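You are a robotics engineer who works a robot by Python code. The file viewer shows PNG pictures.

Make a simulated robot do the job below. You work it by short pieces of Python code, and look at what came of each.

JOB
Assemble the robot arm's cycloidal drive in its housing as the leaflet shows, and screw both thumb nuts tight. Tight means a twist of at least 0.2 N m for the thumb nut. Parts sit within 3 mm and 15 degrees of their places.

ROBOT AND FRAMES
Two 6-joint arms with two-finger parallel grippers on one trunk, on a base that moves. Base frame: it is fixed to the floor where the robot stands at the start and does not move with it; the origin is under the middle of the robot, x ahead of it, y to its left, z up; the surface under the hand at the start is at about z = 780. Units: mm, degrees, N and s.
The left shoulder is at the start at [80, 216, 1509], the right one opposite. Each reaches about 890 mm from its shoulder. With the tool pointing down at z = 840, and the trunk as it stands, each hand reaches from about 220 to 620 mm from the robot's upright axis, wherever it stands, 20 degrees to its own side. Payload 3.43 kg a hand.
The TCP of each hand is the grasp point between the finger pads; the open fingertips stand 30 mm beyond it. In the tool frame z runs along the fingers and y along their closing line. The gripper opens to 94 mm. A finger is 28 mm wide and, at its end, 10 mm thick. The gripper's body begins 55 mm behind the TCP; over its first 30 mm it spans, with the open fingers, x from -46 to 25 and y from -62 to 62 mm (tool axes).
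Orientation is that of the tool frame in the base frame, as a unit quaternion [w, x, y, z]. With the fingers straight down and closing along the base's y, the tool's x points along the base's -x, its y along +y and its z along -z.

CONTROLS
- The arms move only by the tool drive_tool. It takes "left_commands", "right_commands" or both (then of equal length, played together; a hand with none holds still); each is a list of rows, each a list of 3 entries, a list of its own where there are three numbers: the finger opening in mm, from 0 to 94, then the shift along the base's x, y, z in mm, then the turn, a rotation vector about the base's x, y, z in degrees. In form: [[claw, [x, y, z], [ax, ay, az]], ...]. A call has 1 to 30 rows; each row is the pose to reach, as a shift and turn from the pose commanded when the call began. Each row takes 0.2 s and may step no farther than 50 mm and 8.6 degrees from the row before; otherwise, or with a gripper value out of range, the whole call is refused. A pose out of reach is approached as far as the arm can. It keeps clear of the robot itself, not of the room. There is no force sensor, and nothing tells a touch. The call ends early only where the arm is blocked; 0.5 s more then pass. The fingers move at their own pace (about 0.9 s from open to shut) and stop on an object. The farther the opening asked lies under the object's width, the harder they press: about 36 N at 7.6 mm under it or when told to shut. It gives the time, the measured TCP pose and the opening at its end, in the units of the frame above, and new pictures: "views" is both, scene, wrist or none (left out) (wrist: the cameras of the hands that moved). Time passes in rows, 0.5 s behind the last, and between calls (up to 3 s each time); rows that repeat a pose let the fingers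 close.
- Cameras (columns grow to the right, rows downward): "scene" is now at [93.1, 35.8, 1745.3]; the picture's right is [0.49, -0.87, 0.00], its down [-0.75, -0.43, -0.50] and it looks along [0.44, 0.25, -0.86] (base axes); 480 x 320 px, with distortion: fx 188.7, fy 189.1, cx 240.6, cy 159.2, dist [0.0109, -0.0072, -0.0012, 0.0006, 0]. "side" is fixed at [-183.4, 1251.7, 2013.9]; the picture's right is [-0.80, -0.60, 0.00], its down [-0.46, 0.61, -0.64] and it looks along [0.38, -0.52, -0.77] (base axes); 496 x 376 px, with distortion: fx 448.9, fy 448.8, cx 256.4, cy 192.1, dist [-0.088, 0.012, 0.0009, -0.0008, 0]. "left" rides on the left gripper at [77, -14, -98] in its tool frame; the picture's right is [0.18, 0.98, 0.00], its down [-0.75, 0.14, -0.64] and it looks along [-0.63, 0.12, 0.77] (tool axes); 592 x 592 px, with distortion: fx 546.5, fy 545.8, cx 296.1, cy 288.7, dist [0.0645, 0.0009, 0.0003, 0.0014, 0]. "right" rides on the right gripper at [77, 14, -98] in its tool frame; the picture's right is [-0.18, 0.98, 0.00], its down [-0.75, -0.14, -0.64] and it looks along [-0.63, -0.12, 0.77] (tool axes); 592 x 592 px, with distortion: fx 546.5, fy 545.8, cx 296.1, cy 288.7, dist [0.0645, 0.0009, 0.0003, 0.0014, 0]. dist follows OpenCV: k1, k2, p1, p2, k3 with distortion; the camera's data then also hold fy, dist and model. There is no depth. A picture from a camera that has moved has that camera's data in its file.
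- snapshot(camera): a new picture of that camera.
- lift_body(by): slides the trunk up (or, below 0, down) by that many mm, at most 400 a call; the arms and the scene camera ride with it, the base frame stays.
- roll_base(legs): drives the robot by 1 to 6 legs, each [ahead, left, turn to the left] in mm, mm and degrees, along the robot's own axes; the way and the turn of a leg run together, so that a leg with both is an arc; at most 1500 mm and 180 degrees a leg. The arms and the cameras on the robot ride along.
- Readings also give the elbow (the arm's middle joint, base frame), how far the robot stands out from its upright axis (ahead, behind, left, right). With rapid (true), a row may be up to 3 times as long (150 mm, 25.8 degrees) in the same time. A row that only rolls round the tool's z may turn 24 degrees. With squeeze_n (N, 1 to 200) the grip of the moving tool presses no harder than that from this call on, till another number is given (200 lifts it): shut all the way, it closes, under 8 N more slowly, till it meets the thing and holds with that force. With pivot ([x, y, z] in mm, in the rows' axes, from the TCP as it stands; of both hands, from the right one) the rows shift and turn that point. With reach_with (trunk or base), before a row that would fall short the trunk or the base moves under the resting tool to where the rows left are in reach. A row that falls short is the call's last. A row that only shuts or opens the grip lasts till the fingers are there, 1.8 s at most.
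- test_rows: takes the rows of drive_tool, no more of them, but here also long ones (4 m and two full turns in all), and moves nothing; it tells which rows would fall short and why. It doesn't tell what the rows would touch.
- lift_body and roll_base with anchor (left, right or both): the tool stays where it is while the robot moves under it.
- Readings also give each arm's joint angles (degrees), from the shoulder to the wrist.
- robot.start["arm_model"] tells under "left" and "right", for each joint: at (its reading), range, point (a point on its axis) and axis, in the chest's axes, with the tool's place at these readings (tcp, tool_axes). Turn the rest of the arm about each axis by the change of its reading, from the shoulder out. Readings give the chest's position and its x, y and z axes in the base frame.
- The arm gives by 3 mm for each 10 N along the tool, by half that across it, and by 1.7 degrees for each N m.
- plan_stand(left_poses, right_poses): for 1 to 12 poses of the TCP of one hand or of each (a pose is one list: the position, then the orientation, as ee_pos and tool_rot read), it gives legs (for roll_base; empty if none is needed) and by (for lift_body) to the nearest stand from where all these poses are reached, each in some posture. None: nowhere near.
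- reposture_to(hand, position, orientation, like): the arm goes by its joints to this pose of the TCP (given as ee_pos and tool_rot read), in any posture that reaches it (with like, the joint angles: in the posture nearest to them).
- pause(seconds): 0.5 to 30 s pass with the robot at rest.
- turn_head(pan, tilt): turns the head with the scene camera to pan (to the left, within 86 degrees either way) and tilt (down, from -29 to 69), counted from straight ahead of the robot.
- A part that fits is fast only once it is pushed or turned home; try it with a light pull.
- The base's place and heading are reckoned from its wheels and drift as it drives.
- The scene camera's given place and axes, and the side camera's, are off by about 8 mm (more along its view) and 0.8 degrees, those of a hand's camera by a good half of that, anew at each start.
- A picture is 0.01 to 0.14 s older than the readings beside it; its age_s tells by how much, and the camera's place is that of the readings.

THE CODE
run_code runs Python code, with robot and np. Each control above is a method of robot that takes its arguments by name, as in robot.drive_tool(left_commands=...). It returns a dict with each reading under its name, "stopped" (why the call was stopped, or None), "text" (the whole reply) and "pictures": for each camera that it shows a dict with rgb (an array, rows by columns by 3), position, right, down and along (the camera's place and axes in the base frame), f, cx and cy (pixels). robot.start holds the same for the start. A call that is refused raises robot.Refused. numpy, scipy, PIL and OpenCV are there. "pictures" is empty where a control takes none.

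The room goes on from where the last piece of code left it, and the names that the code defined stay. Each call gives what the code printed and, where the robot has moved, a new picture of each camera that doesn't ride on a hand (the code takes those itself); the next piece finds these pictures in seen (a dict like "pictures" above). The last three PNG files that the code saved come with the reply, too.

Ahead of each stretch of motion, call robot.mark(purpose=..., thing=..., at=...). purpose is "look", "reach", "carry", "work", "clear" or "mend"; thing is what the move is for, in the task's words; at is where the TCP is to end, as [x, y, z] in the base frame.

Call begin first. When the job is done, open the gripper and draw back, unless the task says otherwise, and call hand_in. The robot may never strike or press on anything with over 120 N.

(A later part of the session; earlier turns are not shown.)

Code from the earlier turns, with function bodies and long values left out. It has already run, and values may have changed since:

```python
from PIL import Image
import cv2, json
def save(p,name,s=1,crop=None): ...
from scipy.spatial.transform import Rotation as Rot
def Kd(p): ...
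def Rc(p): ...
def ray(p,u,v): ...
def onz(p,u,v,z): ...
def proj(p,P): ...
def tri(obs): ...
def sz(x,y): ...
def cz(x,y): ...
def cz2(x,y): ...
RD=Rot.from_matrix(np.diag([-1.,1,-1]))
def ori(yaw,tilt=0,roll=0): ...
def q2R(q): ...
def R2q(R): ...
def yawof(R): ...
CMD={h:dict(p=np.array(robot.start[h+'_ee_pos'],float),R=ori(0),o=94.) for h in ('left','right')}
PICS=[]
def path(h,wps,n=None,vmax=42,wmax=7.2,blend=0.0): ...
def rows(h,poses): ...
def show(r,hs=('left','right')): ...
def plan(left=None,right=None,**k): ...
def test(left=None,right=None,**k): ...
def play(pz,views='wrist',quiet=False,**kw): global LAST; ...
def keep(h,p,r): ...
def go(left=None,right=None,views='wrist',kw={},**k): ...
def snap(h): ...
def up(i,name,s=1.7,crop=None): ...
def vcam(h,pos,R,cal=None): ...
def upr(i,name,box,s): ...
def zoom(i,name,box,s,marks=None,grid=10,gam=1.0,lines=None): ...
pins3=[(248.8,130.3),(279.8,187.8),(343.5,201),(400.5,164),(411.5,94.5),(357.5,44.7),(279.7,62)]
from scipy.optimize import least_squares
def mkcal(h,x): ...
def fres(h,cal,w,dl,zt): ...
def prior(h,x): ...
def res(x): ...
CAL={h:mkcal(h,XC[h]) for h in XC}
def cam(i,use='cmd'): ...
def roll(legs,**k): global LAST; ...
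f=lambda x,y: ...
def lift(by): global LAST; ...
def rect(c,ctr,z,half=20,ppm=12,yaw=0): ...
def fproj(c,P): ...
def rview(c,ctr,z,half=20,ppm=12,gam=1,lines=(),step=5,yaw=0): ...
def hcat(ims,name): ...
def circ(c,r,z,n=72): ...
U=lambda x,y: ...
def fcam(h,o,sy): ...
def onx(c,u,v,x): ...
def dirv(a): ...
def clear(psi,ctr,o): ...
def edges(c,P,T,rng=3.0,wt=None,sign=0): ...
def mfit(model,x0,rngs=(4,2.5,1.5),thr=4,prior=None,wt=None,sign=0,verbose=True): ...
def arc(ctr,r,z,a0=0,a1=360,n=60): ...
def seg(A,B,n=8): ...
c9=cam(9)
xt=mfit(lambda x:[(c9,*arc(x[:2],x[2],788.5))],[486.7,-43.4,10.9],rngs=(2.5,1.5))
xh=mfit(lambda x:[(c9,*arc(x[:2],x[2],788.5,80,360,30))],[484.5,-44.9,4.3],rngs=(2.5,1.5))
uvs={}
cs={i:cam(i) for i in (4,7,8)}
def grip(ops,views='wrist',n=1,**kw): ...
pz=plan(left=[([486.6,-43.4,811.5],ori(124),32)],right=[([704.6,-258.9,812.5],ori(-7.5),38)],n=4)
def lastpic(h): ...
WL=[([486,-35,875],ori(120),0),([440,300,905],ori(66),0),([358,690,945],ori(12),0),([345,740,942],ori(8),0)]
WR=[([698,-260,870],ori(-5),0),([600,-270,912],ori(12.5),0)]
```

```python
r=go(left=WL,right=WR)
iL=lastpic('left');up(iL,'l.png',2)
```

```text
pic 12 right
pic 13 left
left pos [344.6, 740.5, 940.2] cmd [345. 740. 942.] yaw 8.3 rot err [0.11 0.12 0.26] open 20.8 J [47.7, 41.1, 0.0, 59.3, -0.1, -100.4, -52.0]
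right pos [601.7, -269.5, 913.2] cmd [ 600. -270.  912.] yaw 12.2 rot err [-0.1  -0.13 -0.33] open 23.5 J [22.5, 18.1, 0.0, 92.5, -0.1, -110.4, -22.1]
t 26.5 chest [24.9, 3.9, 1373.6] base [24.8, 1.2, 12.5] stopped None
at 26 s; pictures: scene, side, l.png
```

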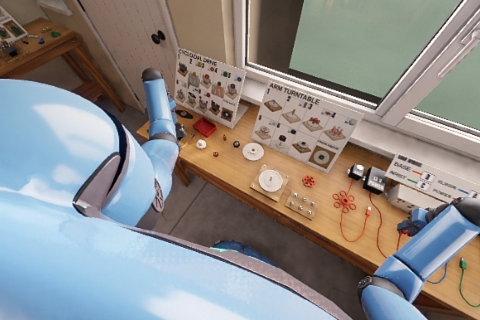

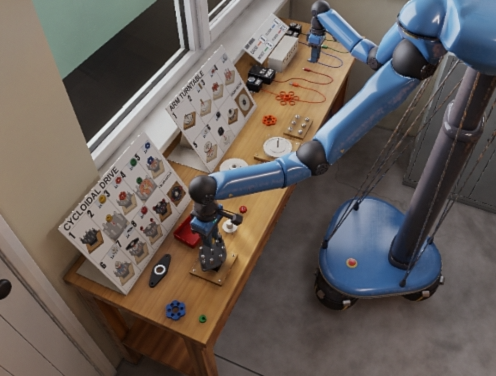

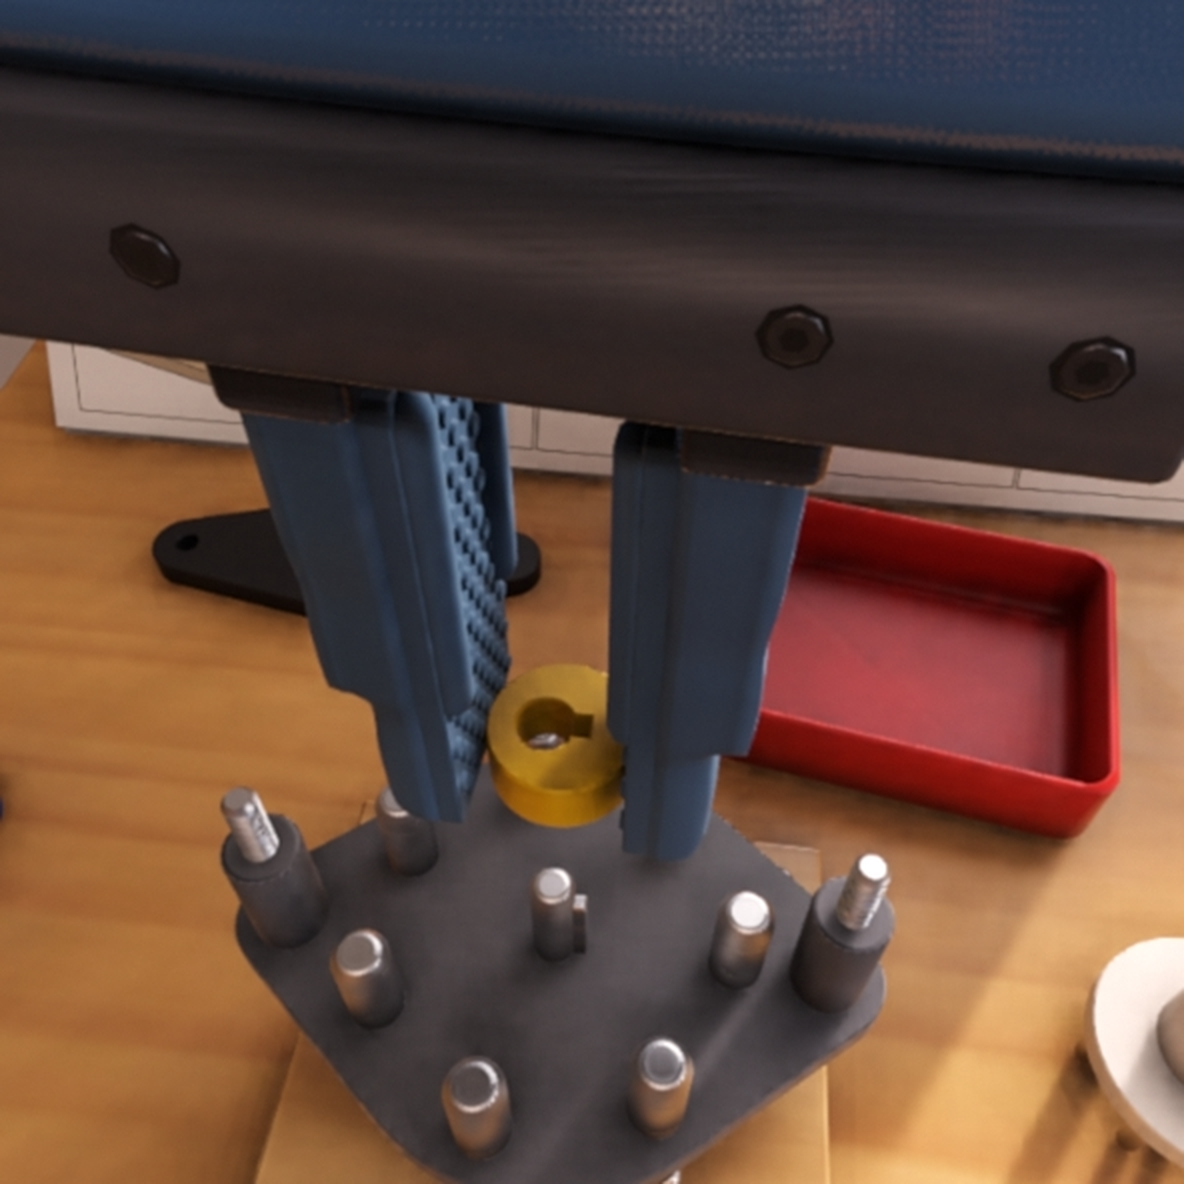

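```python
def hpts(c,ka,R=34,zt=868,ds=51.5,zs=888):
    P=[np.r_[np.array(c)+R*dirv(ka+k*360/7),zt] for k in range(7)]+[np.r_[c,zt]]
    return np.array(P+[np.r_[np.array(c)+ds*dirv(ka),zs],np.r_[np.array(c)-ds*dirv(ka),zs]])
def tiles(i,uvs,name,half=18,s=9,gam=0.8,marks=None,lines=None,cols=4):
    ims=[]
    for u,v in uvs:
        b=(int(u)-half,int(v)-half,int(u)+half,int(v)+half)
        zoom(i,'/tmp/t.png',b,s,grid=5,gam=gam,marks=marks,lines=lines);ims.append(Image.open('/tmp/t.png').copy())
    w=ims[0].width;o=Image.new('RGB',(w*cols,w*((len(ims)+cols-1)//cols)))
    for k,m in enumerate(ims):o.paste(m,(w*(k%cols),w*(k//cols)))
    o.save(name)
c13=cam(13);uv=fproj(c13,hpts([345.4,739.8],-77.5));print(uv)
U2=lambda x,y:(591-(x/2-.5),591-(y/2-.5))
g=[U2(748,910),U2(360,950),U2(474,1080),U2(663,1058),U2(551,883),U2(872,868),U2(238,800),U2(580,901)]
tiles(13,g,'a.png')
zoom(13,'b.png',(270,170,360,265),12,gam=0.7)
```

```text
[[210.77 137.89]
 [243.98 207.09]
 [316.28 228.57]
 [384.15 193.47]
 [403.25 116.93]
 [344.99  51.89]
 [251.81  63.09]
 [307.67 148.39]
 [147.42 159.07]
 [463.45 191.36]]
at 26 s; pictures: t.png, a.png, b.png
```

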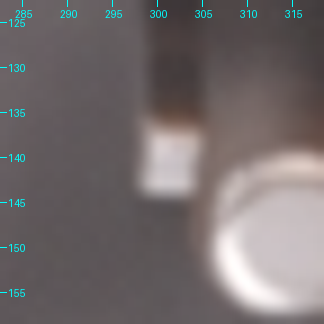

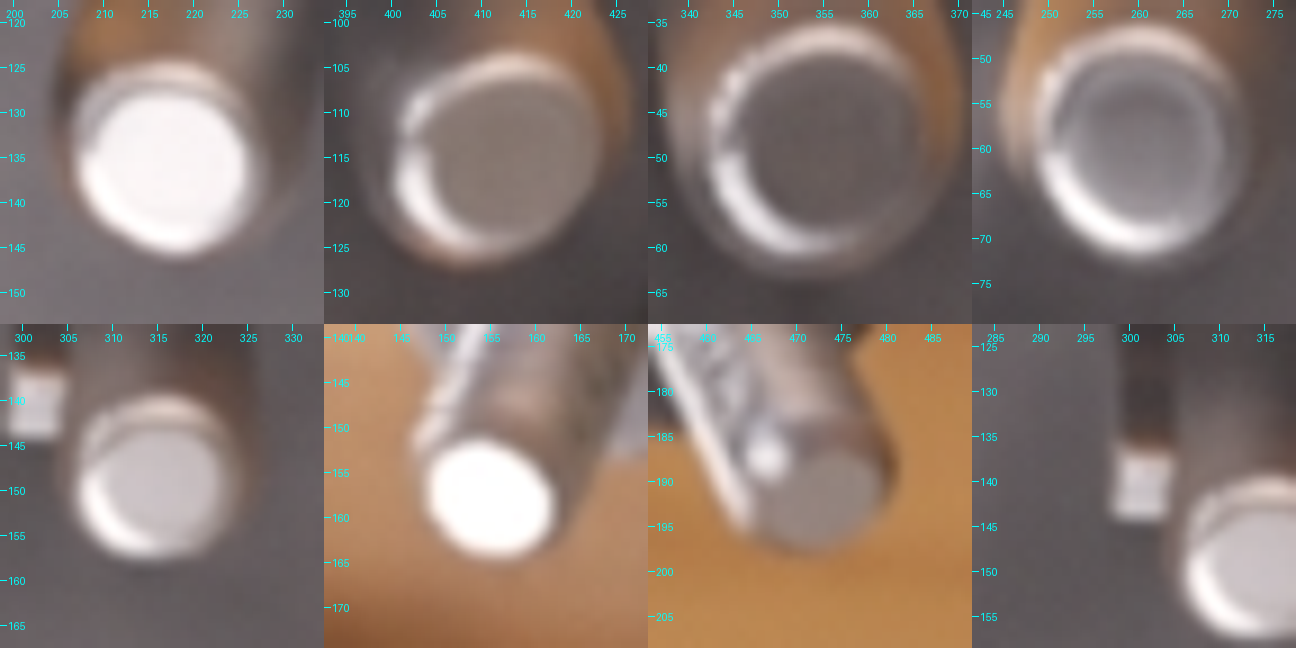

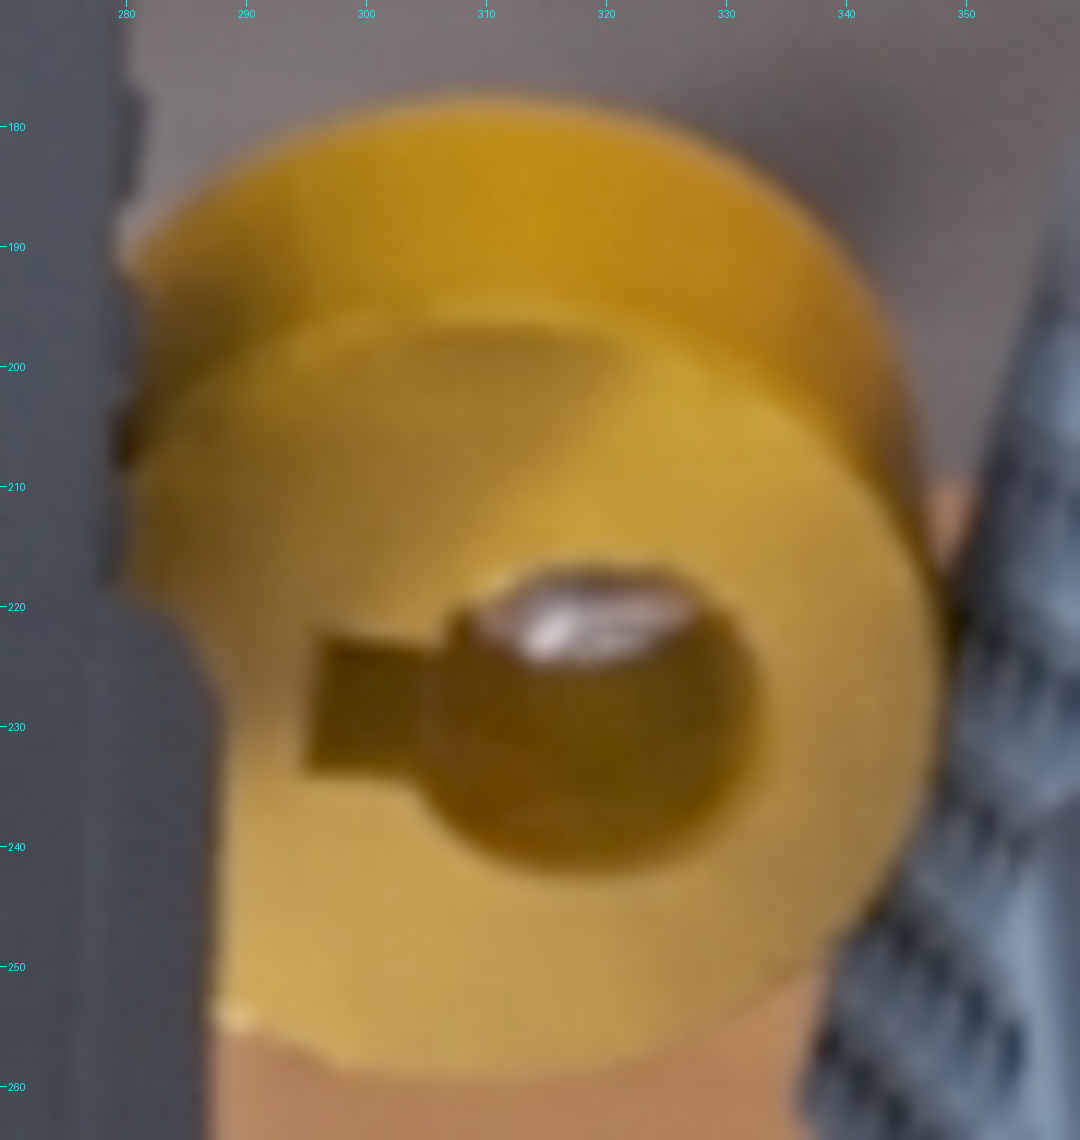

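```python
def zoomim(i,box,s,**k):
    import io
    b=io.BytesIO();b.name='x.png';zoom(i,b,box,s,**k);b.seek(0);return Image.open(b).copy()
def tiles(i,uvs,name,half=18,s=9,gam=0.8,marks=None,lines=None,cols=4):
    ims=[zoomim(i,(int(u)-half,int(v)-half,int(u)+half,int(v)+half),s,grid=5,gam=gam,marks=marks,lines=lines) for u,v in uvs]
    w=ims[0].width;o=Image.new('RGB',(w*cols,w*((len(ims)+cols-1)//cols)))
    for k,m in enumerate(ims):o.paste(m,(w*(k%cols),w*(k//cols)))
    o.save(name)
g=pins3+[(331.6,132.6),(200.8,151.8),(467.8,154.5),(319.5,127)]
tiles(3,g,'a.png',half=15,s=11,marks=g)
```

```text
at 26 s; pictures: a.png
```

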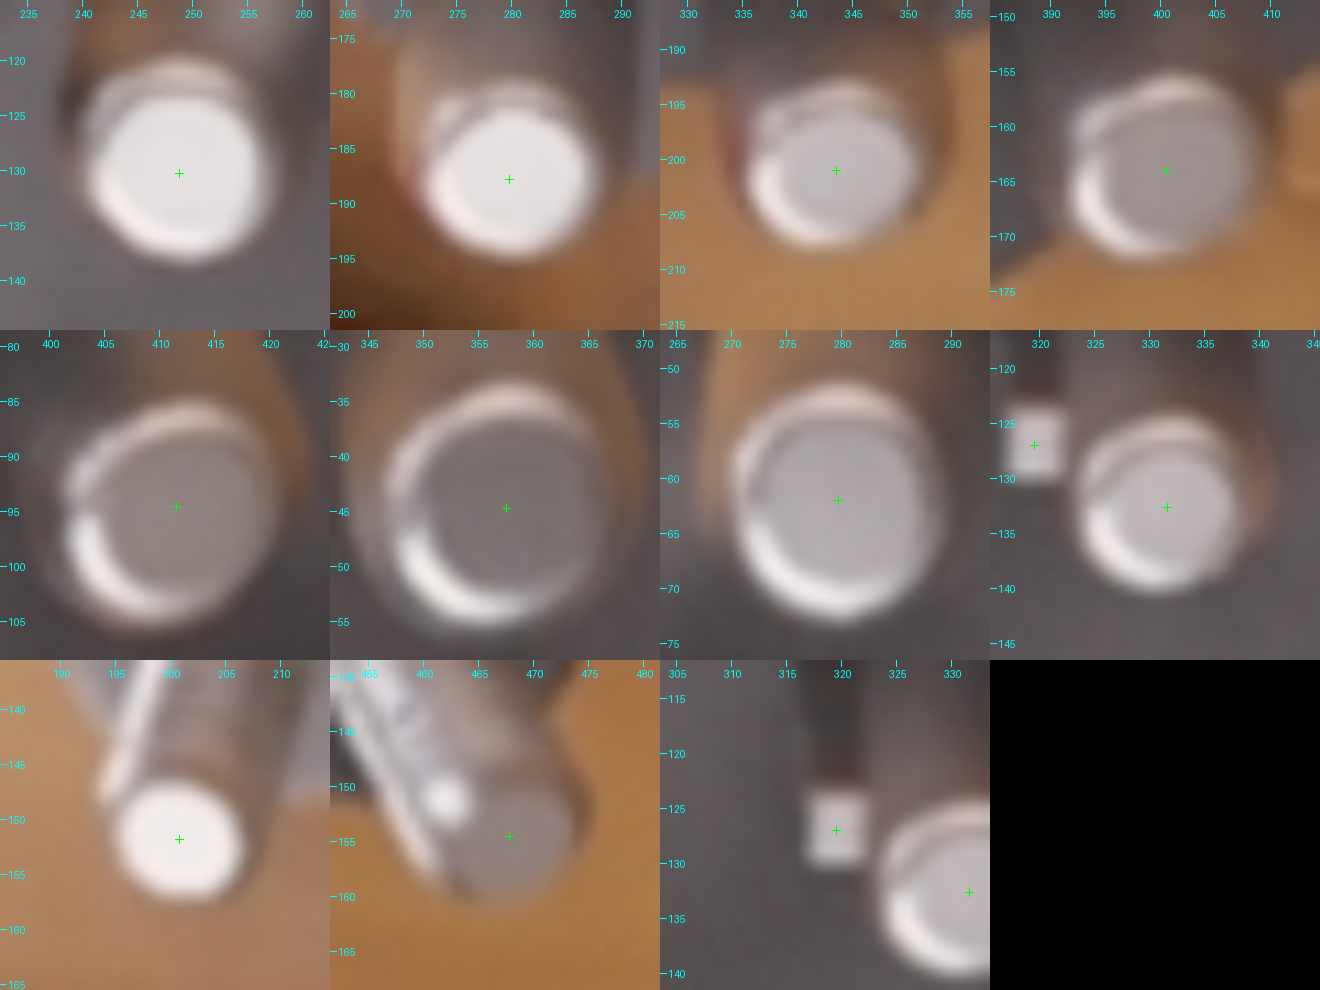

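```python
HOBS={3:{0:(248.9,130.0),1:(279.9,187.6),2:(343.8,201.1),3:(400.9,163.8),4:(411.8,94.6),5:(357.9,44.6),6:(279.8,62.1),7:(331.7,132.6),8:(201,151.7),9:(467.3,155.2),10:(319.5,126.9)},
      13:{0:(217.5,135.8),4:(413.2,114.8),5:(355.4,48.8),6:(260,59.5),7:(315.3,149.2),8:(155,158),9:(472.5,191.5),10:(301.3,140.5)}}
def hloc(sh):
    hs,ds,zs,dk,zk=sh
    return np.array([np.r_[34*dirv(k*360/7),0] for k in range(7)]+[[0,0,hs],[ds,0,zs],[-ds,0,zs],[dk,0,zk]])
def hR(x): return Rot.from_rotvec([x[4],x[5],0],degrees=True)*Rot.from_euler('z',x[3],degrees=True)
def hw(x,P): return hR(x).apply(P)+x[:3]
def hfit(ids,sh0,free=True,st=0.6):
    cs={i:cam(i) for i in ids}
    def rs(x):
        sh=x[-5:] if free else sh0;o=[]
        for k,i in enumerate(ids):
            p=x[6*k:6*k+6];ks=list(HOBS[i])
            o+=list(((fproj(cs[i],hw(p,hloc(sh)[ks]))-np.array([HOBS[i][j] for j in ks]))/0.3).ravel())+list(p[4:6]/st)
        return np.array(o)
    s=least_squares(rs,np.r_[np.tile([345,740,868,-77.5,0,0],len(ids)),sh0 if free else []])
    sd=np.sqrt(np.diag(np.linalg.inv(s.jac.T@s.jac)))
    for k,i in enumerate(ids): print(i,s.x[6*k:6*k+6],'sd',sd[6*k:6*k+6])
    if free: print('shape',s.x[-5:],sd[-5:])
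    print('rms px',0.3*np.sqrt(np.mean(s.fun**2)))
    return s.x
x=hfit([3,13],[1,51,19,5,-5]);SH=x[-5:];H13=x[6:12]
def tcam(i):
    "camera in a frame with the TCP at the origin, x = hand heading, z up"
    c=vcam(PICS[i]['hand'],[0,0,0],RD,CAL);c['rgb']=PICS[i]['rgb'];return c
t13=tcam(13)
for z in (-23,-24):
    xo=mfit(lambda x:[(t13,*arc(x[:2],x[2],z,-30,110,30)),(t13,*arc(x[:2],x[2],x[3],130,225,30))],[0,0,10.9,-32],rngs=(3,2,1.5))
    xh=mfit(lambda x:[(t13,*arc(x[:2],x[2],z,-50,230,40))],[0,2.5,4.2],rngs=(3,2))
    k1,k2=onz(t13,296,222.3,z),onz(t13,294.8,234,z);km=(k1+k2)/2
    print(z,'keyway',k1,k2,np.linalg.norm(k1-k2),np.degrees(np.arctan2(*(km[:2]-xh[:2])[::-1])),np.linalg.norm(km[:2]-xh[:2]))
```

```text
3 [344.83 739.7  869.25 -78.14  -0.59   0.01] sd [0.12 0.06 0.3  0.1  0.22 0.23]
13 [342.91 741.76 870.26 -77.84  -0.19   0.02] sd [0.11 0.06 0.26 0.13 0.28 0.33]
shape [ 1.9  50.82 20.65  4.89 -3.58] [0.2  0.08 0.2  0.09 0.22]
rms px 0.23579843285922197
fit [  0.38   0.12  10.48 -33.88] n 57 med 0.14
fit [-0.03  2.17  4.38] n 40 med 0.31
-23 keyway [ -1.32  -4.38 -23.  ] [  2.62  -3.98 -23.  ] 3.961098533821622 -83.88385040179583 6.38859680714444
fit [  1.03   0.27  10.56 -34.96] n 57 med 0.14
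fit [0.62 2.34 4.41] n 40 med 0.32
-24 keyway [ -0.68  -4.27 -24.  ] [  3.29  -3.86 -24.  ] 3.991797176865345 -83.8776096604136 6.4369228301250345
at 26 s; pictures: none, as the robot has not moved
```

```python
L=[fproj(t13,circ([1.03,.27],10.56,-24)),(fproj(t13,circ([1.03,.27],10.56,-34.96)),'red'),(fproj(t13,circ([.62,2.34],4.4,-24)),'cyan')]
a=zoomim(13,(270,170,360,265),8,gam=0.7,lines=L)
L=[fproj(c9,circ(xt,10.92,788.5)),(fproj(c9,circ(xt,10.92,780.1)),'red'),(fproj(c9,circ([484.64,-45.04],4.14,788.5)),'cyan')]
b=zoomim(9,(265,105,355,200),8,gam=0.9,lines=L)
hcat([a,b],'a.png')
```

```text
at 26 s; pictures: a.png
```

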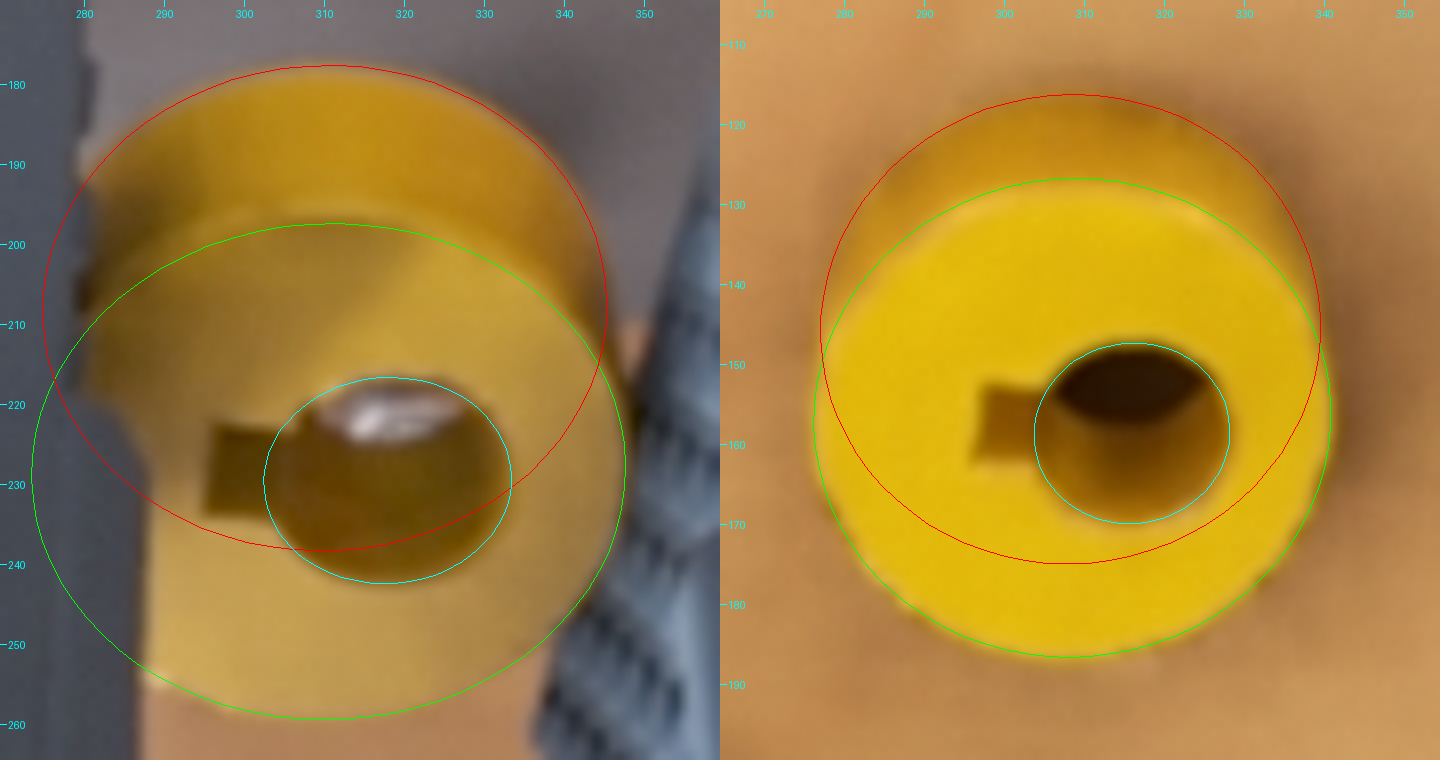

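```python
r=go(left=[([342.9,739.4,908],ori(7.1),0)],n=4)
iL=lastpic('left');up(iL,'l.png',2)
c=cam(iL);uv=fproj(c,hw(H13,hloc(SH)));print(uv)
tiles(iL,uv[[0,4,5,6,7,8,9,10]],'a.png',marks=uv,half=20,s=8)
```

```text
pic 14 left
left pos [343.9, 738.9, 908.7] cmd [342.9 739.4 908. ] yaw 7.3 rot err [ 0.25 -0.33  0.24] open 20.8 J [47.8, 40.3, 0.0, 54.9, 0.0, -94.7, -53.1]
t 27.7 chest [24.9, 3.9, 1373.6] base [24.8, 1.2, 12.5] stopped None
[[204.34 193.33]
 [243.83 266.64]
 [326.88 288.47]
 [405.44 250.94]
 [429.32 168.46]
 [361.56  97.41]
 [251.28 111.05]
 [317.27 206.84]
 [130.8  226.87]
 [500.76 258.05]
 [301.06 196.  ]]
at 28 s; pictures: scene, side, l.png, a.png
```

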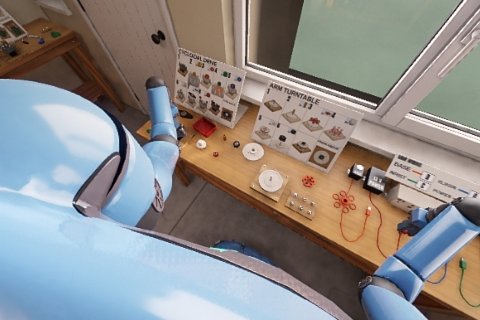

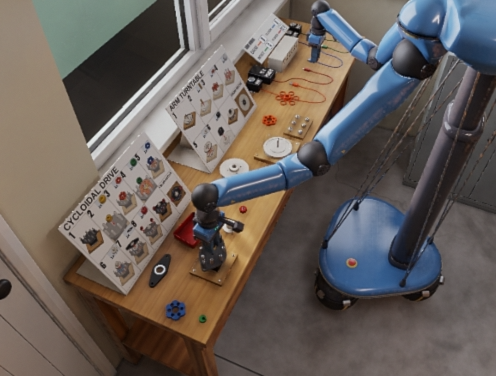

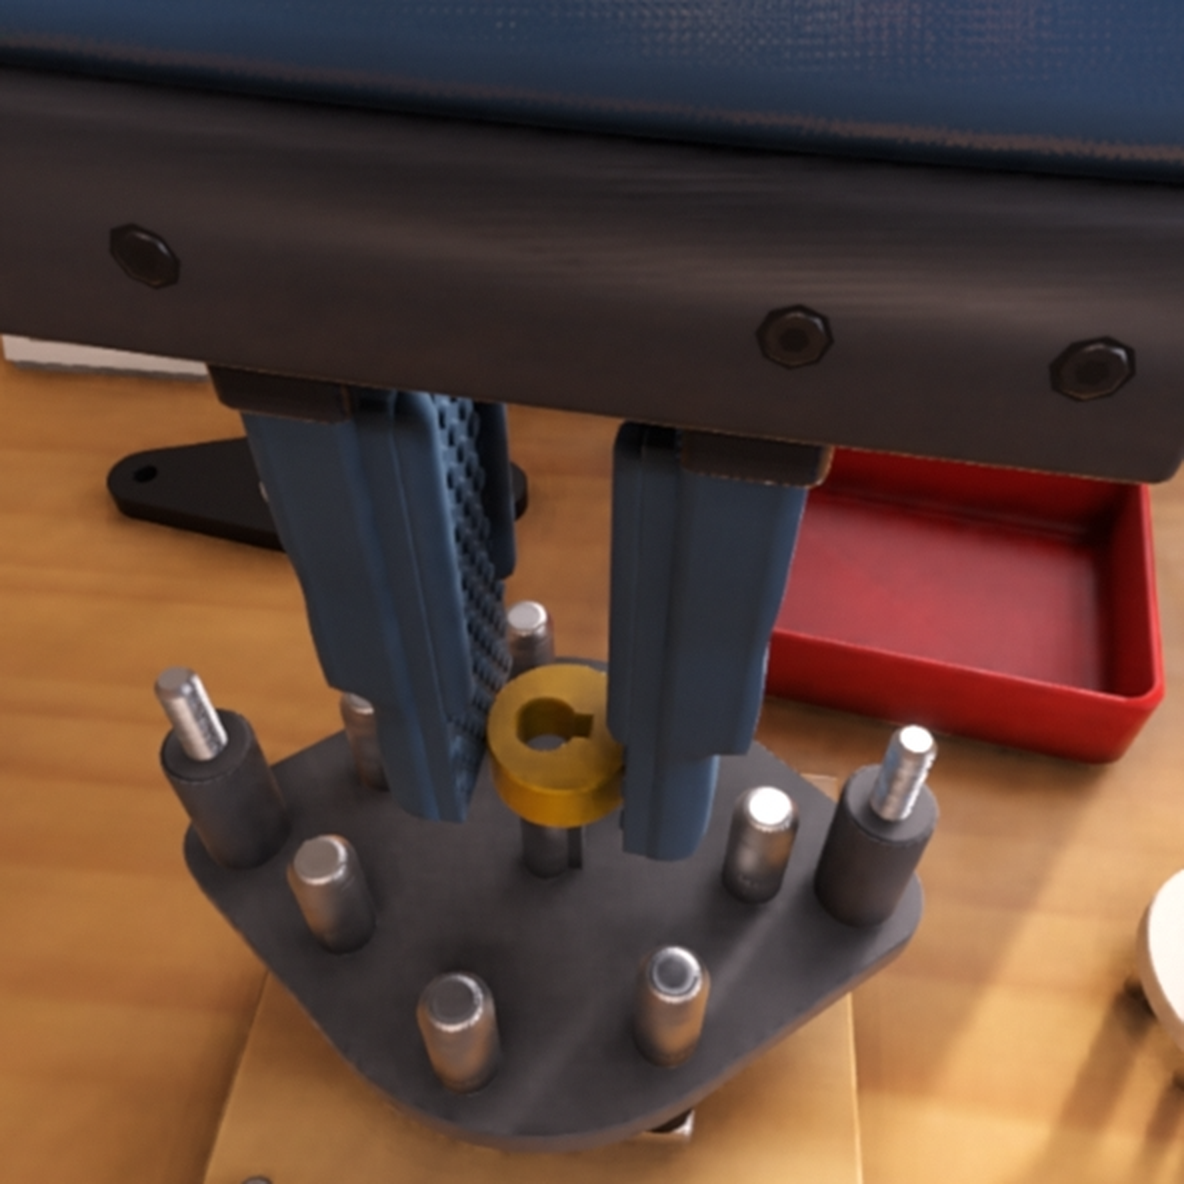

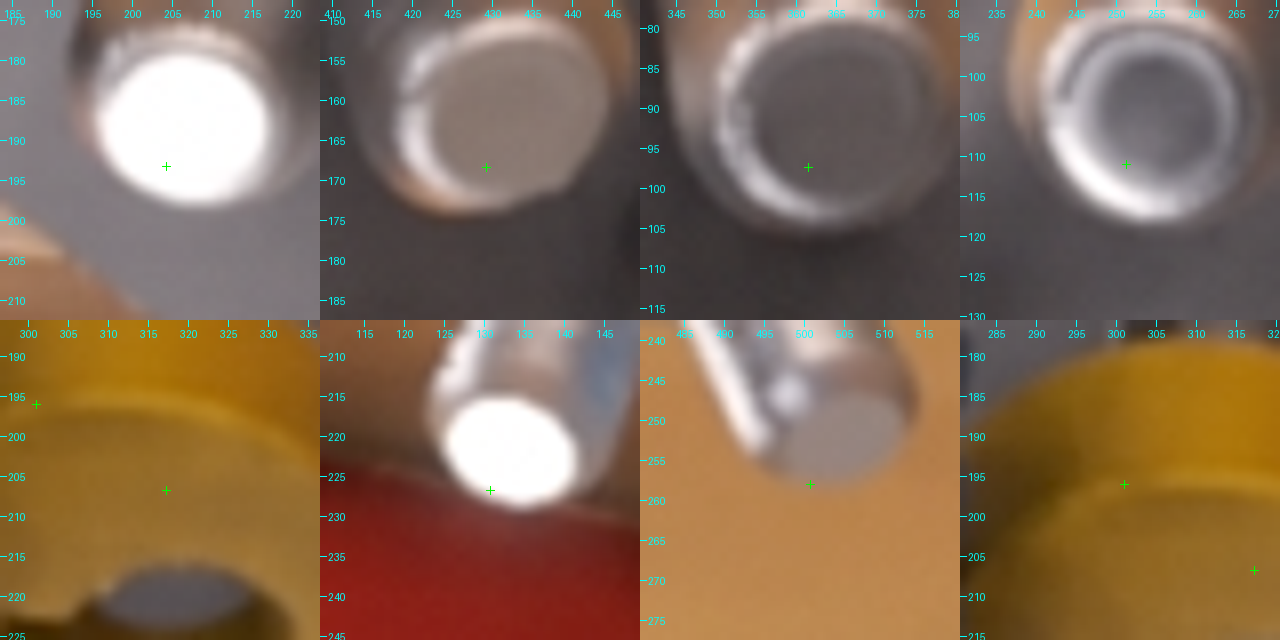

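```python
HOBS[14]={0:(206.6,188.2),2:(327.8,284),4:(433,162.2),5:(364.6,90.2),6:(254.6,104.6),8:(133.3,222),9:(504.3,252.5)}
tiles(14,[HOBS[14][2]],'a.png',marks=[HOBS[14][2]],cols=1)
x=hfit([3,13,14],SH);SH=x[-5:];H14=x[12:18]
for i,Hx in ((13,x[6:12]),(14,H14)):
    print(i,'in measured frame',Hx[:3]+PICS[i]['ee']-PICS[i]['cp'],'campos-based',Hx[:3]+PICS[i]['position']-vcam('left',PICS[i]['cp'],PICS[i]['cR'])['position'])
print(PICS[14]['J'])
```

```text
3 [344.85 739.71 869.17 -78.13  -0.53  -0.15] sd [0.11 0.06 0.26 0.1  0.22 0.21]
13 [342.94 741.77 870.2  -77.84  -0.1   -0.25] sd [0.09 0.06 0.23 0.13 0.27 0.29]
14 [341.17 741.96 869.77 -78.12  -0.83  -0.19] sd [0.09 0.05 0.17 0.09 0.17 0.19]
shape [ 1.92 50.76 20.9   4.89 -3.6 ] [0.2  0.06 0.13 0.09 0.22]
rms px 0.28763305896317654
13 in measured frame [342.54 742.27 868.4 ] campos-based [342.35 740.05 869.1 ]
14 in measured frame [342.17 741.46 870.47] campos-based [340.65 740.87 869.17]
[47.8, 40.3, 0.0, 54.9, 0.0, -94.7, -53.1]
at 28 s; pictures: a.png
```

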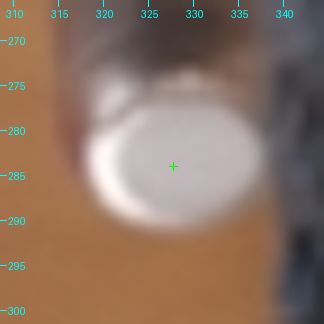

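```python
def track(i,ref,ks,Hx,half=14,srch=12):
    "template match housing features from picture ref into picture i"
    uv=fproj(cam(i),hw(Hx,hloc(SH)));out={}
    A=cv2.resize(PICS[ref]['rgb'],None,fx=4,fy=4,interpolation=cv2.INTER_CUBIC);B=cv2.resize(PICS[i]['rgb'],None,fx=4,fy=4,interpolation=cv2.INTER_CUBIC)
    for k in ks:
        hf=half if k<8 else 10
        u,v=HOBS[ref][k];T=cv2.getRectSubPix(A,(8*hf+1,8*hf+1),(4*u+1.5,4*v+1.5))
        S=cv2.getRectSubPix(B,(8*(hf+srch)+1,)*2,(4*uv[k][0]+1.5,4*uv[k][1]+1.5))
        m=cv2.matchTemplate(S,T,cv2.TM_CCOEFF_NORMED);_,mx,_,l=cv2.minMaxLoc(m)
        out[k]=(uv[k][0]+l[0]/4-srch,uv[k][1]+l[1]/4-srch)
        if mx<0.8: print('weak',k,mx)
    HOBS[i]=out;return out
r=go(left=[([341.2,739.6,905.5],ori(7.0),0)],n=2)
i=lastpic('left');o=track(i,14,[0,2,4,5,6,8,9],H14);tiles(i,list(o.values()),'a.png',marks=list(o.values()),half=16,s=7)
H15=hfit([i],SH,False)[:6]
```

```text
pic 15 left
left pos [342.5, 737.8, 904.9] cmd [341.2 739.6 905.5] yaw 7.3 rot err [ 0.25 -0.33  0.34] open 20.8 J [48.0, 40.0, 0.0, 54.9, 0.0, -94.5, -53.2]
t 28.3 chest [25.0, 3.9, 1373.6] base [24.8, 1.2, 12.5] stopped None
15 [341.14 742.63 869.81 -78.23  -0.84  -0.15] sd [0.07 0.04 0.12 0.09 0.16 0.16]
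rms px 0.3853437182443129
at 28 s; pictures: scene, side, a.png
```

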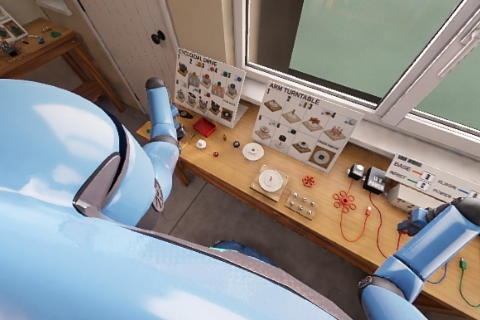

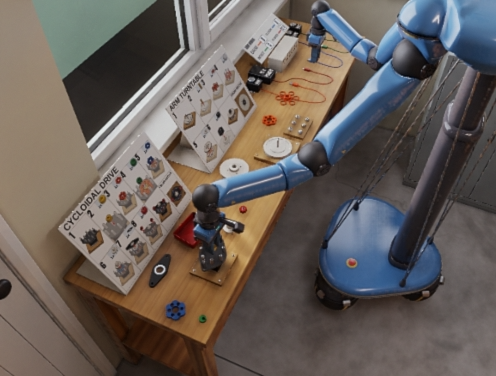

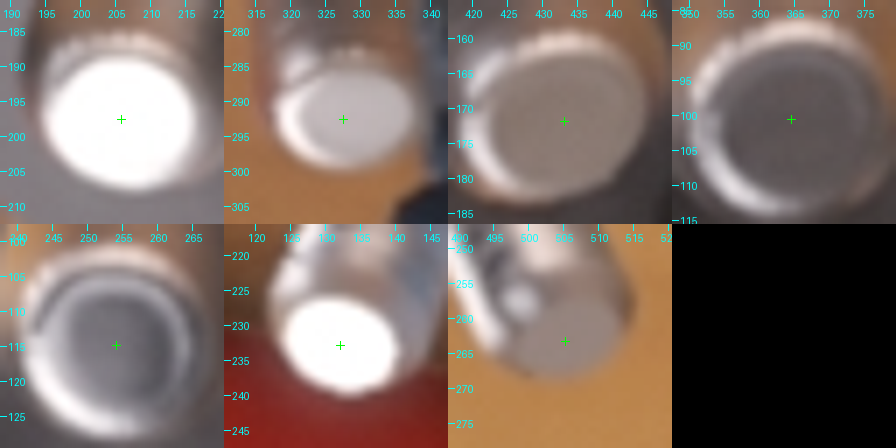

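```python
robot.mark(purpose='carry',thing='yellow cam',at=[341.2,740.2,881])
r=go(left=[([341.2,740.2,904.5],ori(7.0),0),([341.2,740.2,899],ori(7.0),0)],n=3)
i=lastpic('left');o=track(i,15,[0,2,4,5,6,8,9],H15)
H16=hfit([i],SH,False)[:6]
hcat([zoomim(k,(250,140,380,300),5,gam=0.7) for k in (15,i)],'a.png')
```

```text
pic 16 left
left pos [342.3, 739.6, 901.5] cmd [341.2 740.2 899. ] yaw 7.2 rot err [ 0.37 -0.44  0.22] open 20.8 J [48.1, 40.2, 0.0, 53.7, 0.2, -93.4, -53.4]
t 29.9 chest [24.9, 2.9, 1373.4] base [24.9, 1.2, 12.5] stopped None
16 [340.72 742.23 868.23 -78.11  -0.77   0.03] sd [0.07 0.04 0.11 0.09 0.15 0.16]
rms px 0.4708564359066929
at 30 s; pictures: scene, side, a.png
```

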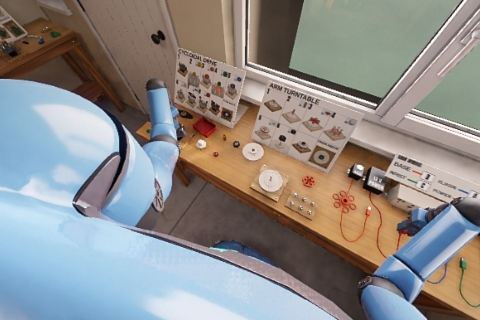

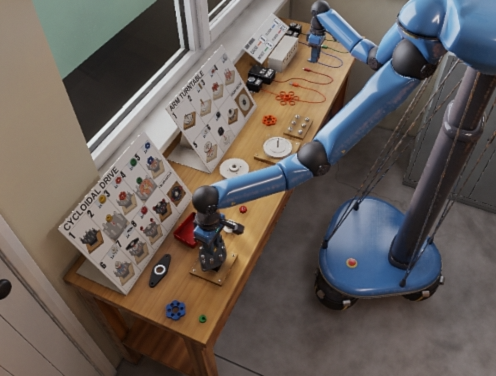

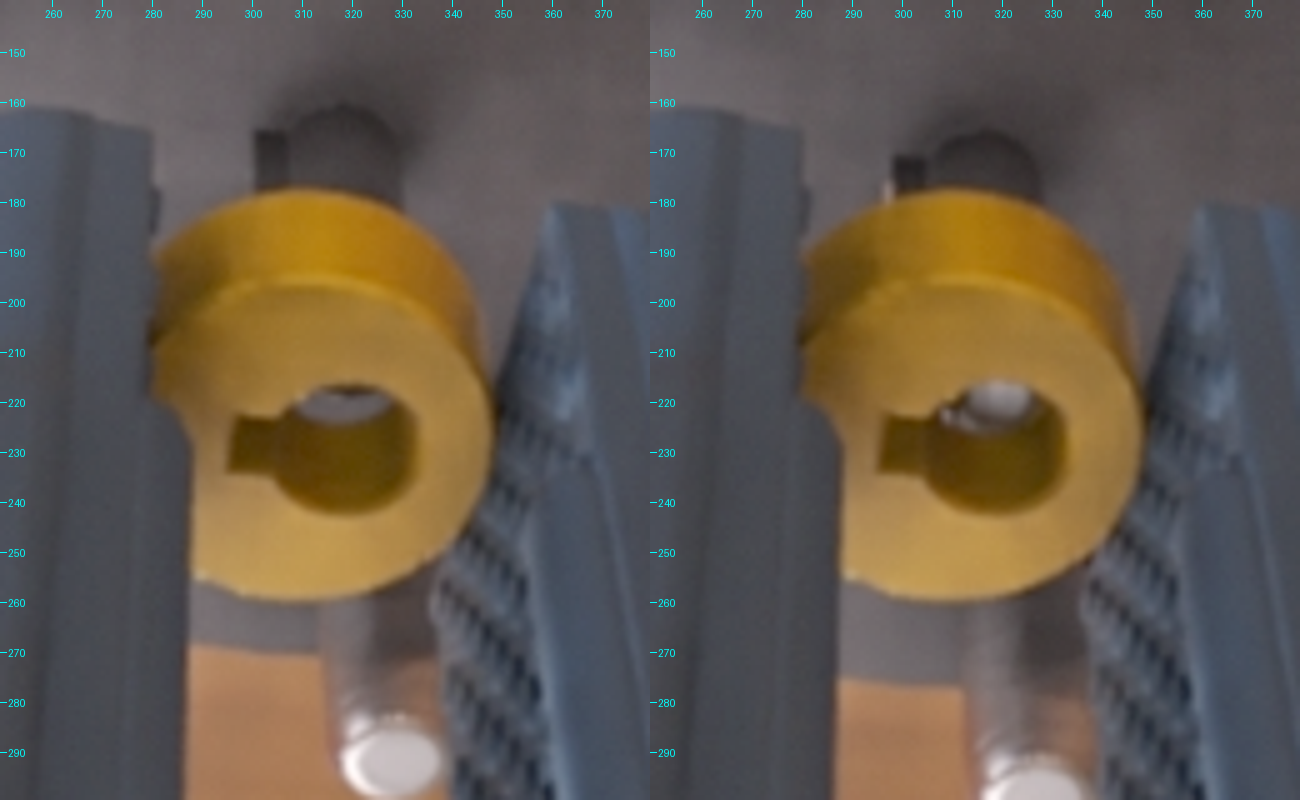

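```python
r=go(left=[([340.9,740.0,892],ori(7.0),0)],n=3)
i=lastpic('left');o=track(i,16,[0,2,4,5,6,8,9],H16)
H17=hfit([i],SH,False)[:6]
hcat([zoomim(k,(250,140,380,300),5,gam=0.7) for k in (16,i)],'a.png')
```

```text
pic 17 left
left pos [343.2, 738.9, 895.5] cmd [340.9 740.  892. ] yaw 7.2 rot err [ 0.13 -0.22  0.22] open 20.8 J [48.1, 40.5, 0.0, 52.2, 0.2, -92.4, -53.5]
t 30.7 chest [25.3, 2.9, 1373.4] base [24.9, 1.2, 12.5] stopped None
17 [340.44 742.02 866.67 -78.1   -0.65  -0.02] sd [0.07 0.04 0.1  0.09 0.14 0.15]
rms px 0.5695878678825541
at 31 s; pictures: scene, side, a.png
```

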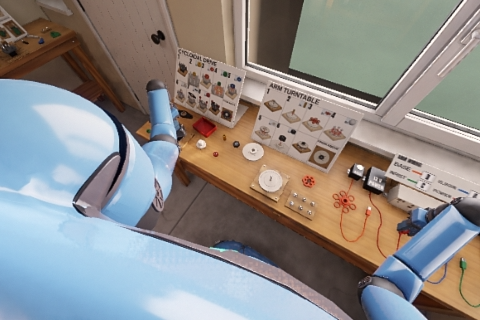

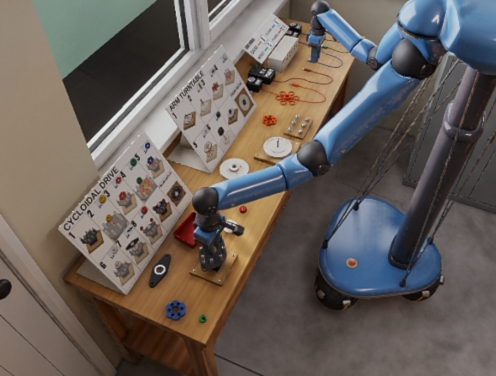

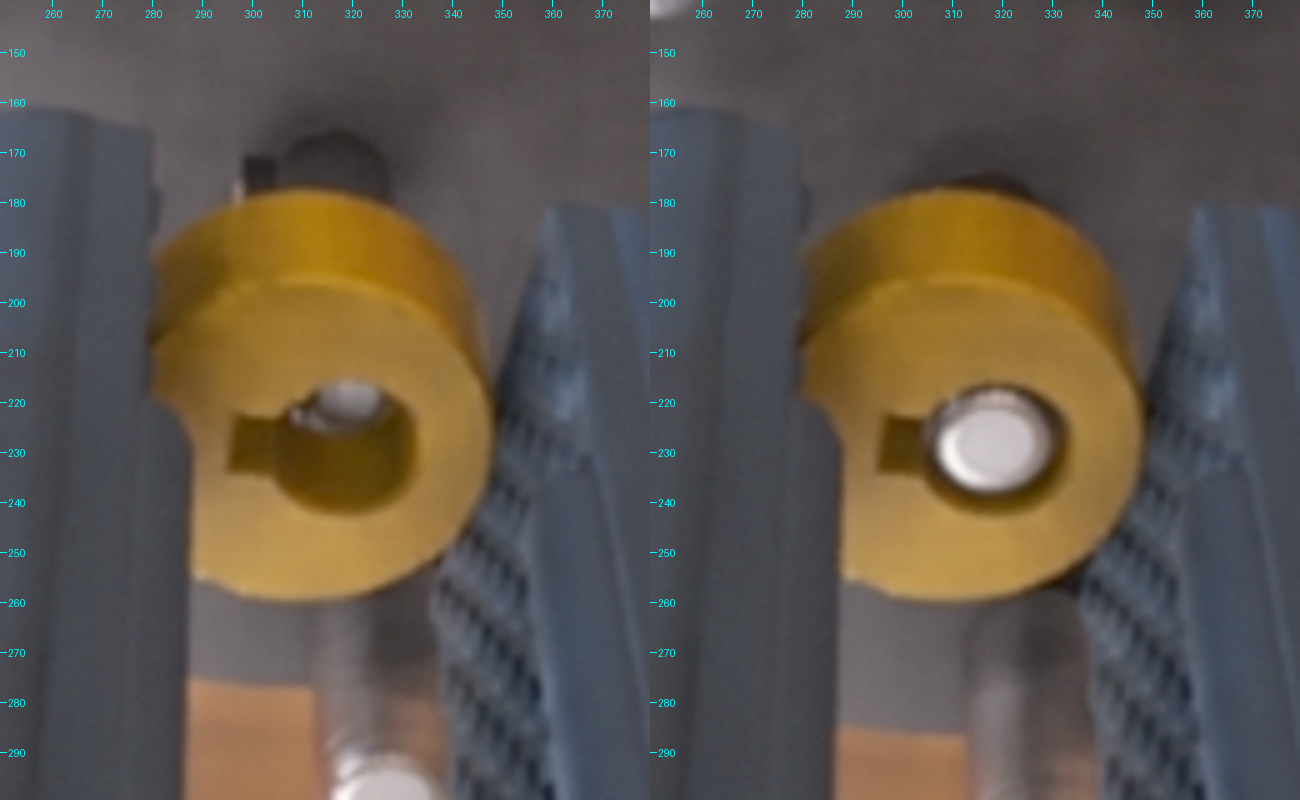

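```python
r=go(left=[([341.5,740.5,889],ori(7.0),0),([341.5,740.5,879],ori(7.0),0)],n=4)
i=lastpic('left');up(i,'l.png',2)
o=track(i,17,[0,2,4,5,6,8,9],H17);tiles(i,list(o.values()),'a.png',marks=list(o.values()),half=18,s=7)
H18=hfit([i],SH,False)[:6]
```

```text
pic 18 left
left pos [341.6, 739.2, 881.3] cmd [341.5 740.5 879. ] yaw 7.2 rot err [ 0.01 -0.11  0.22] open 20.8 J [48.1, 41.0, 0.0, 48.6, 0.2, -89.5, -53.4]
t 31.8 chest [25.0, 2.6, 1373.4] base [24.8, 1.2, 12.5] stopped None
18 [340.99 742.42 867.35 -77.87  -0.26  -0.06] sd [0.06 0.04 0.08 0.08 0.12 0.14]
rms px 0.7899710677661801
at 32 s; pictures: scene, side, l.png, a.png
```

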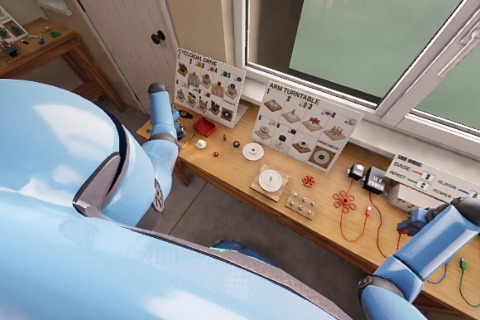

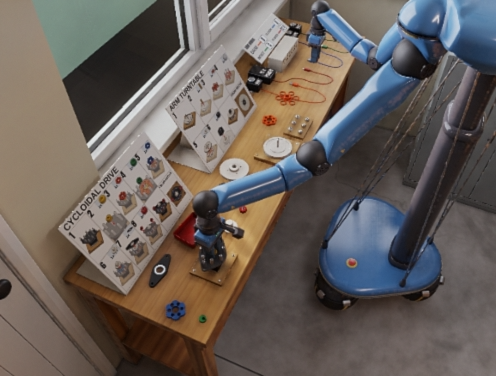

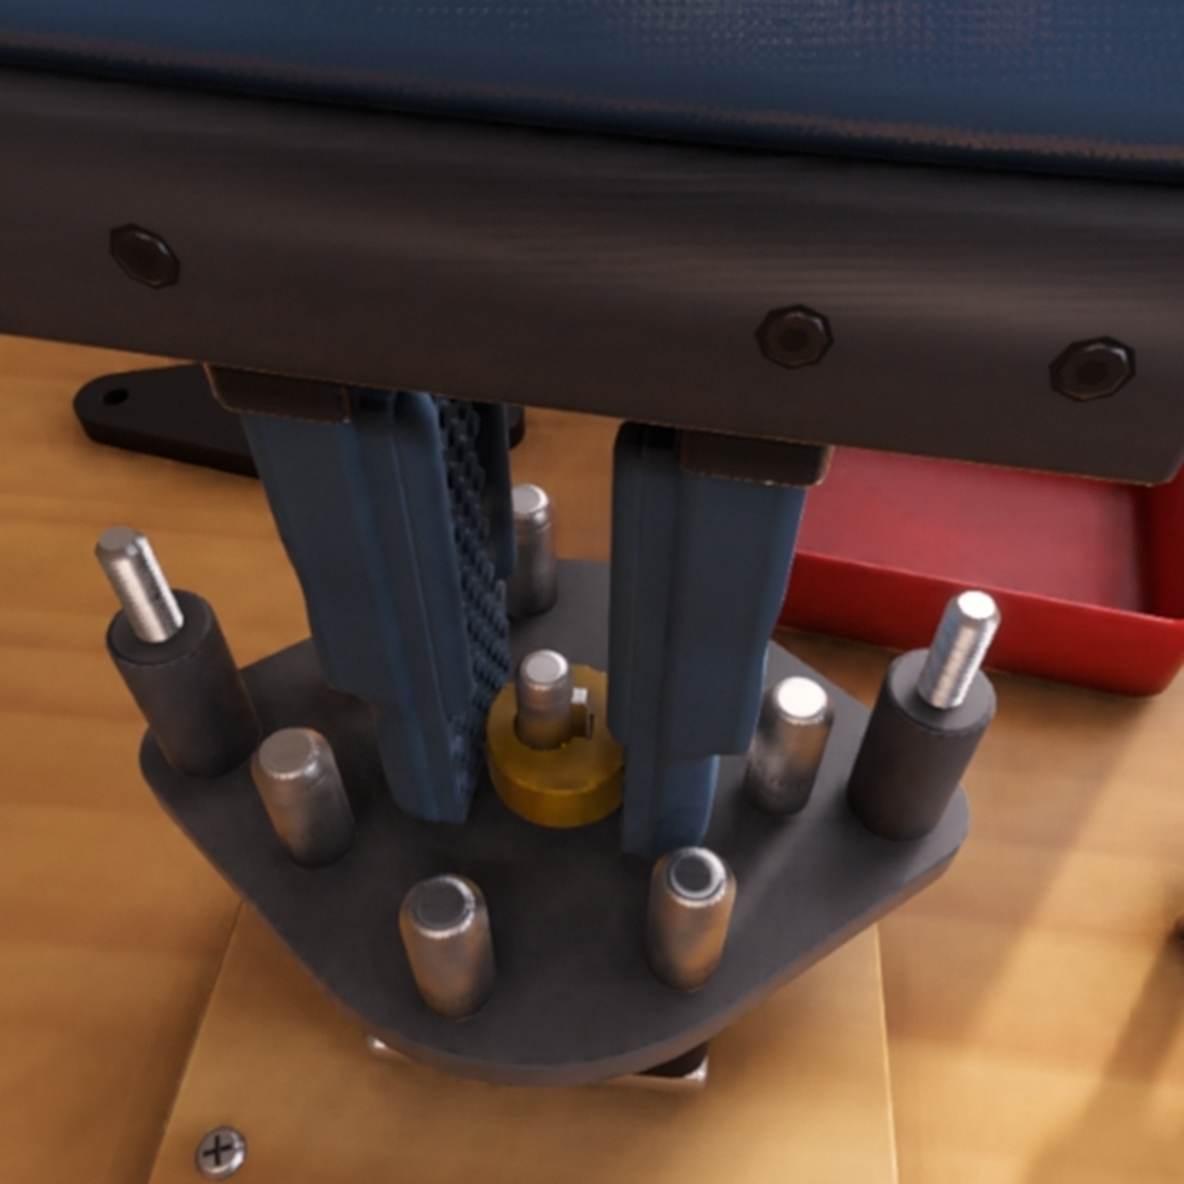

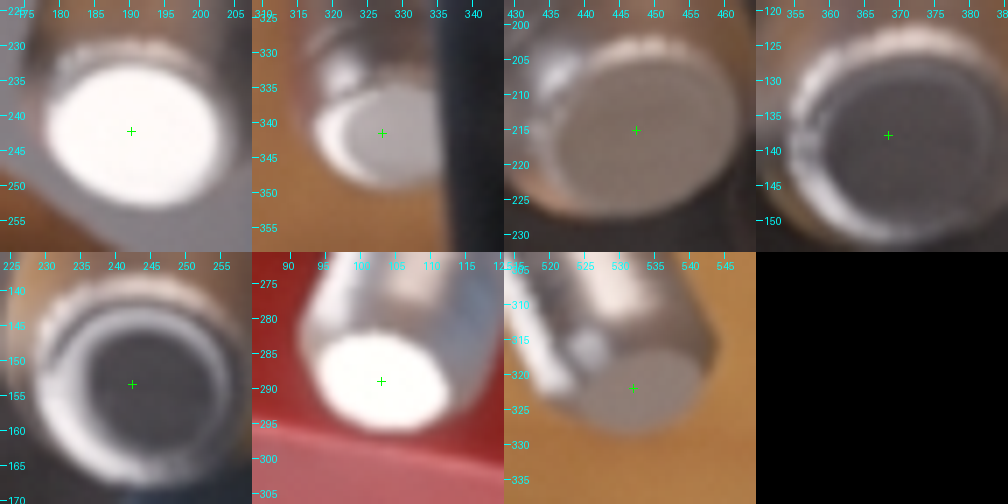

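```python
HOBS[18]={0:(190.6,242.6),2:(328.8,342),4:(448.8,215.8),5:(370.5,139),6:(243.5,154),7:(319.3,259.6),8:(103,289.3),9:(532.5,322.5),10:(301.6,244)}
x=hfit([3,13,14,18],SH);SH=x[-5:];H18=x[18:24]
def hcam(i,Hx):
    "camera in the housing's frame (x toward the key, z=0 at the pin tops)"
    c=cam(i);Ri=hR(Hx).inv()
    for k in ('right','down','along'): c[k]=Ri.apply(c[k])
    c['position']=Ri.apply(c['position']-Hx[:3]);return c
c=hcam(18,H18);PL=hloc(SH)
for k in (0,4,5,6):
    a=np.degrees(np.arctan2(*(c['position'][:2]-PL[k,:2])[::-1]))
    mfit(lambda x:[(c,*arc(PL[k],5,x[0],a-60,a+60,20))],[-22],rngs=(4,2),thr=1)
L=[fproj(c,circ(PL[k],5,-22)) for k in (0,2,4,5,6)]+[fproj(c,circ(PL[k],7,-22)) for k in (8,9)]+[(fproj(c,circ(PL[k],7,6)),'yellow') for k in (8,9)]+[(fproj(c,circ([2.5,0],10.9,z)),'red') for z in (-22,-13)]+[fproj(c,circ(PL[7],2,SH[0]))]
zoom(18,'a.png',(80,70,560,350),3,grid=20,gam=0.6,lines=L)
```

```text
3 [344.86 739.7  869.1  -78.14  -0.54  -0.19] sd [0.11 0.05 0.25 0.09 0.22 0.19]
13 [342.94 741.75 870.09 -77.88  -0.2   -0.18] sd [0.09 0.05 0.21 0.13 0.27 0.26]
14 [341.2  741.97 869.71 -78.12  -0.83  -0.24] sd [0.08 0.04 0.15 0.09 0.17 0.18]
18 [340.94 742.64 867.56 -78.    -0.32   0.03] sd [0.08 0.04 0.12 0.08 0.12 0.15]
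shape [ 2.48 50.77 20.96  4.78 -3.58] [0.12 0.05 0.09 0.06 0.13]
rms px 0.33412156663463594
fit [-20.25] n 10 med 0.45
fit [-22.29] n 18 med 0.14
fit [-21.65] n 11 med 0.11
fit [-20.31] n 10 med 0.91
at 32 s; pictures: a.png
```

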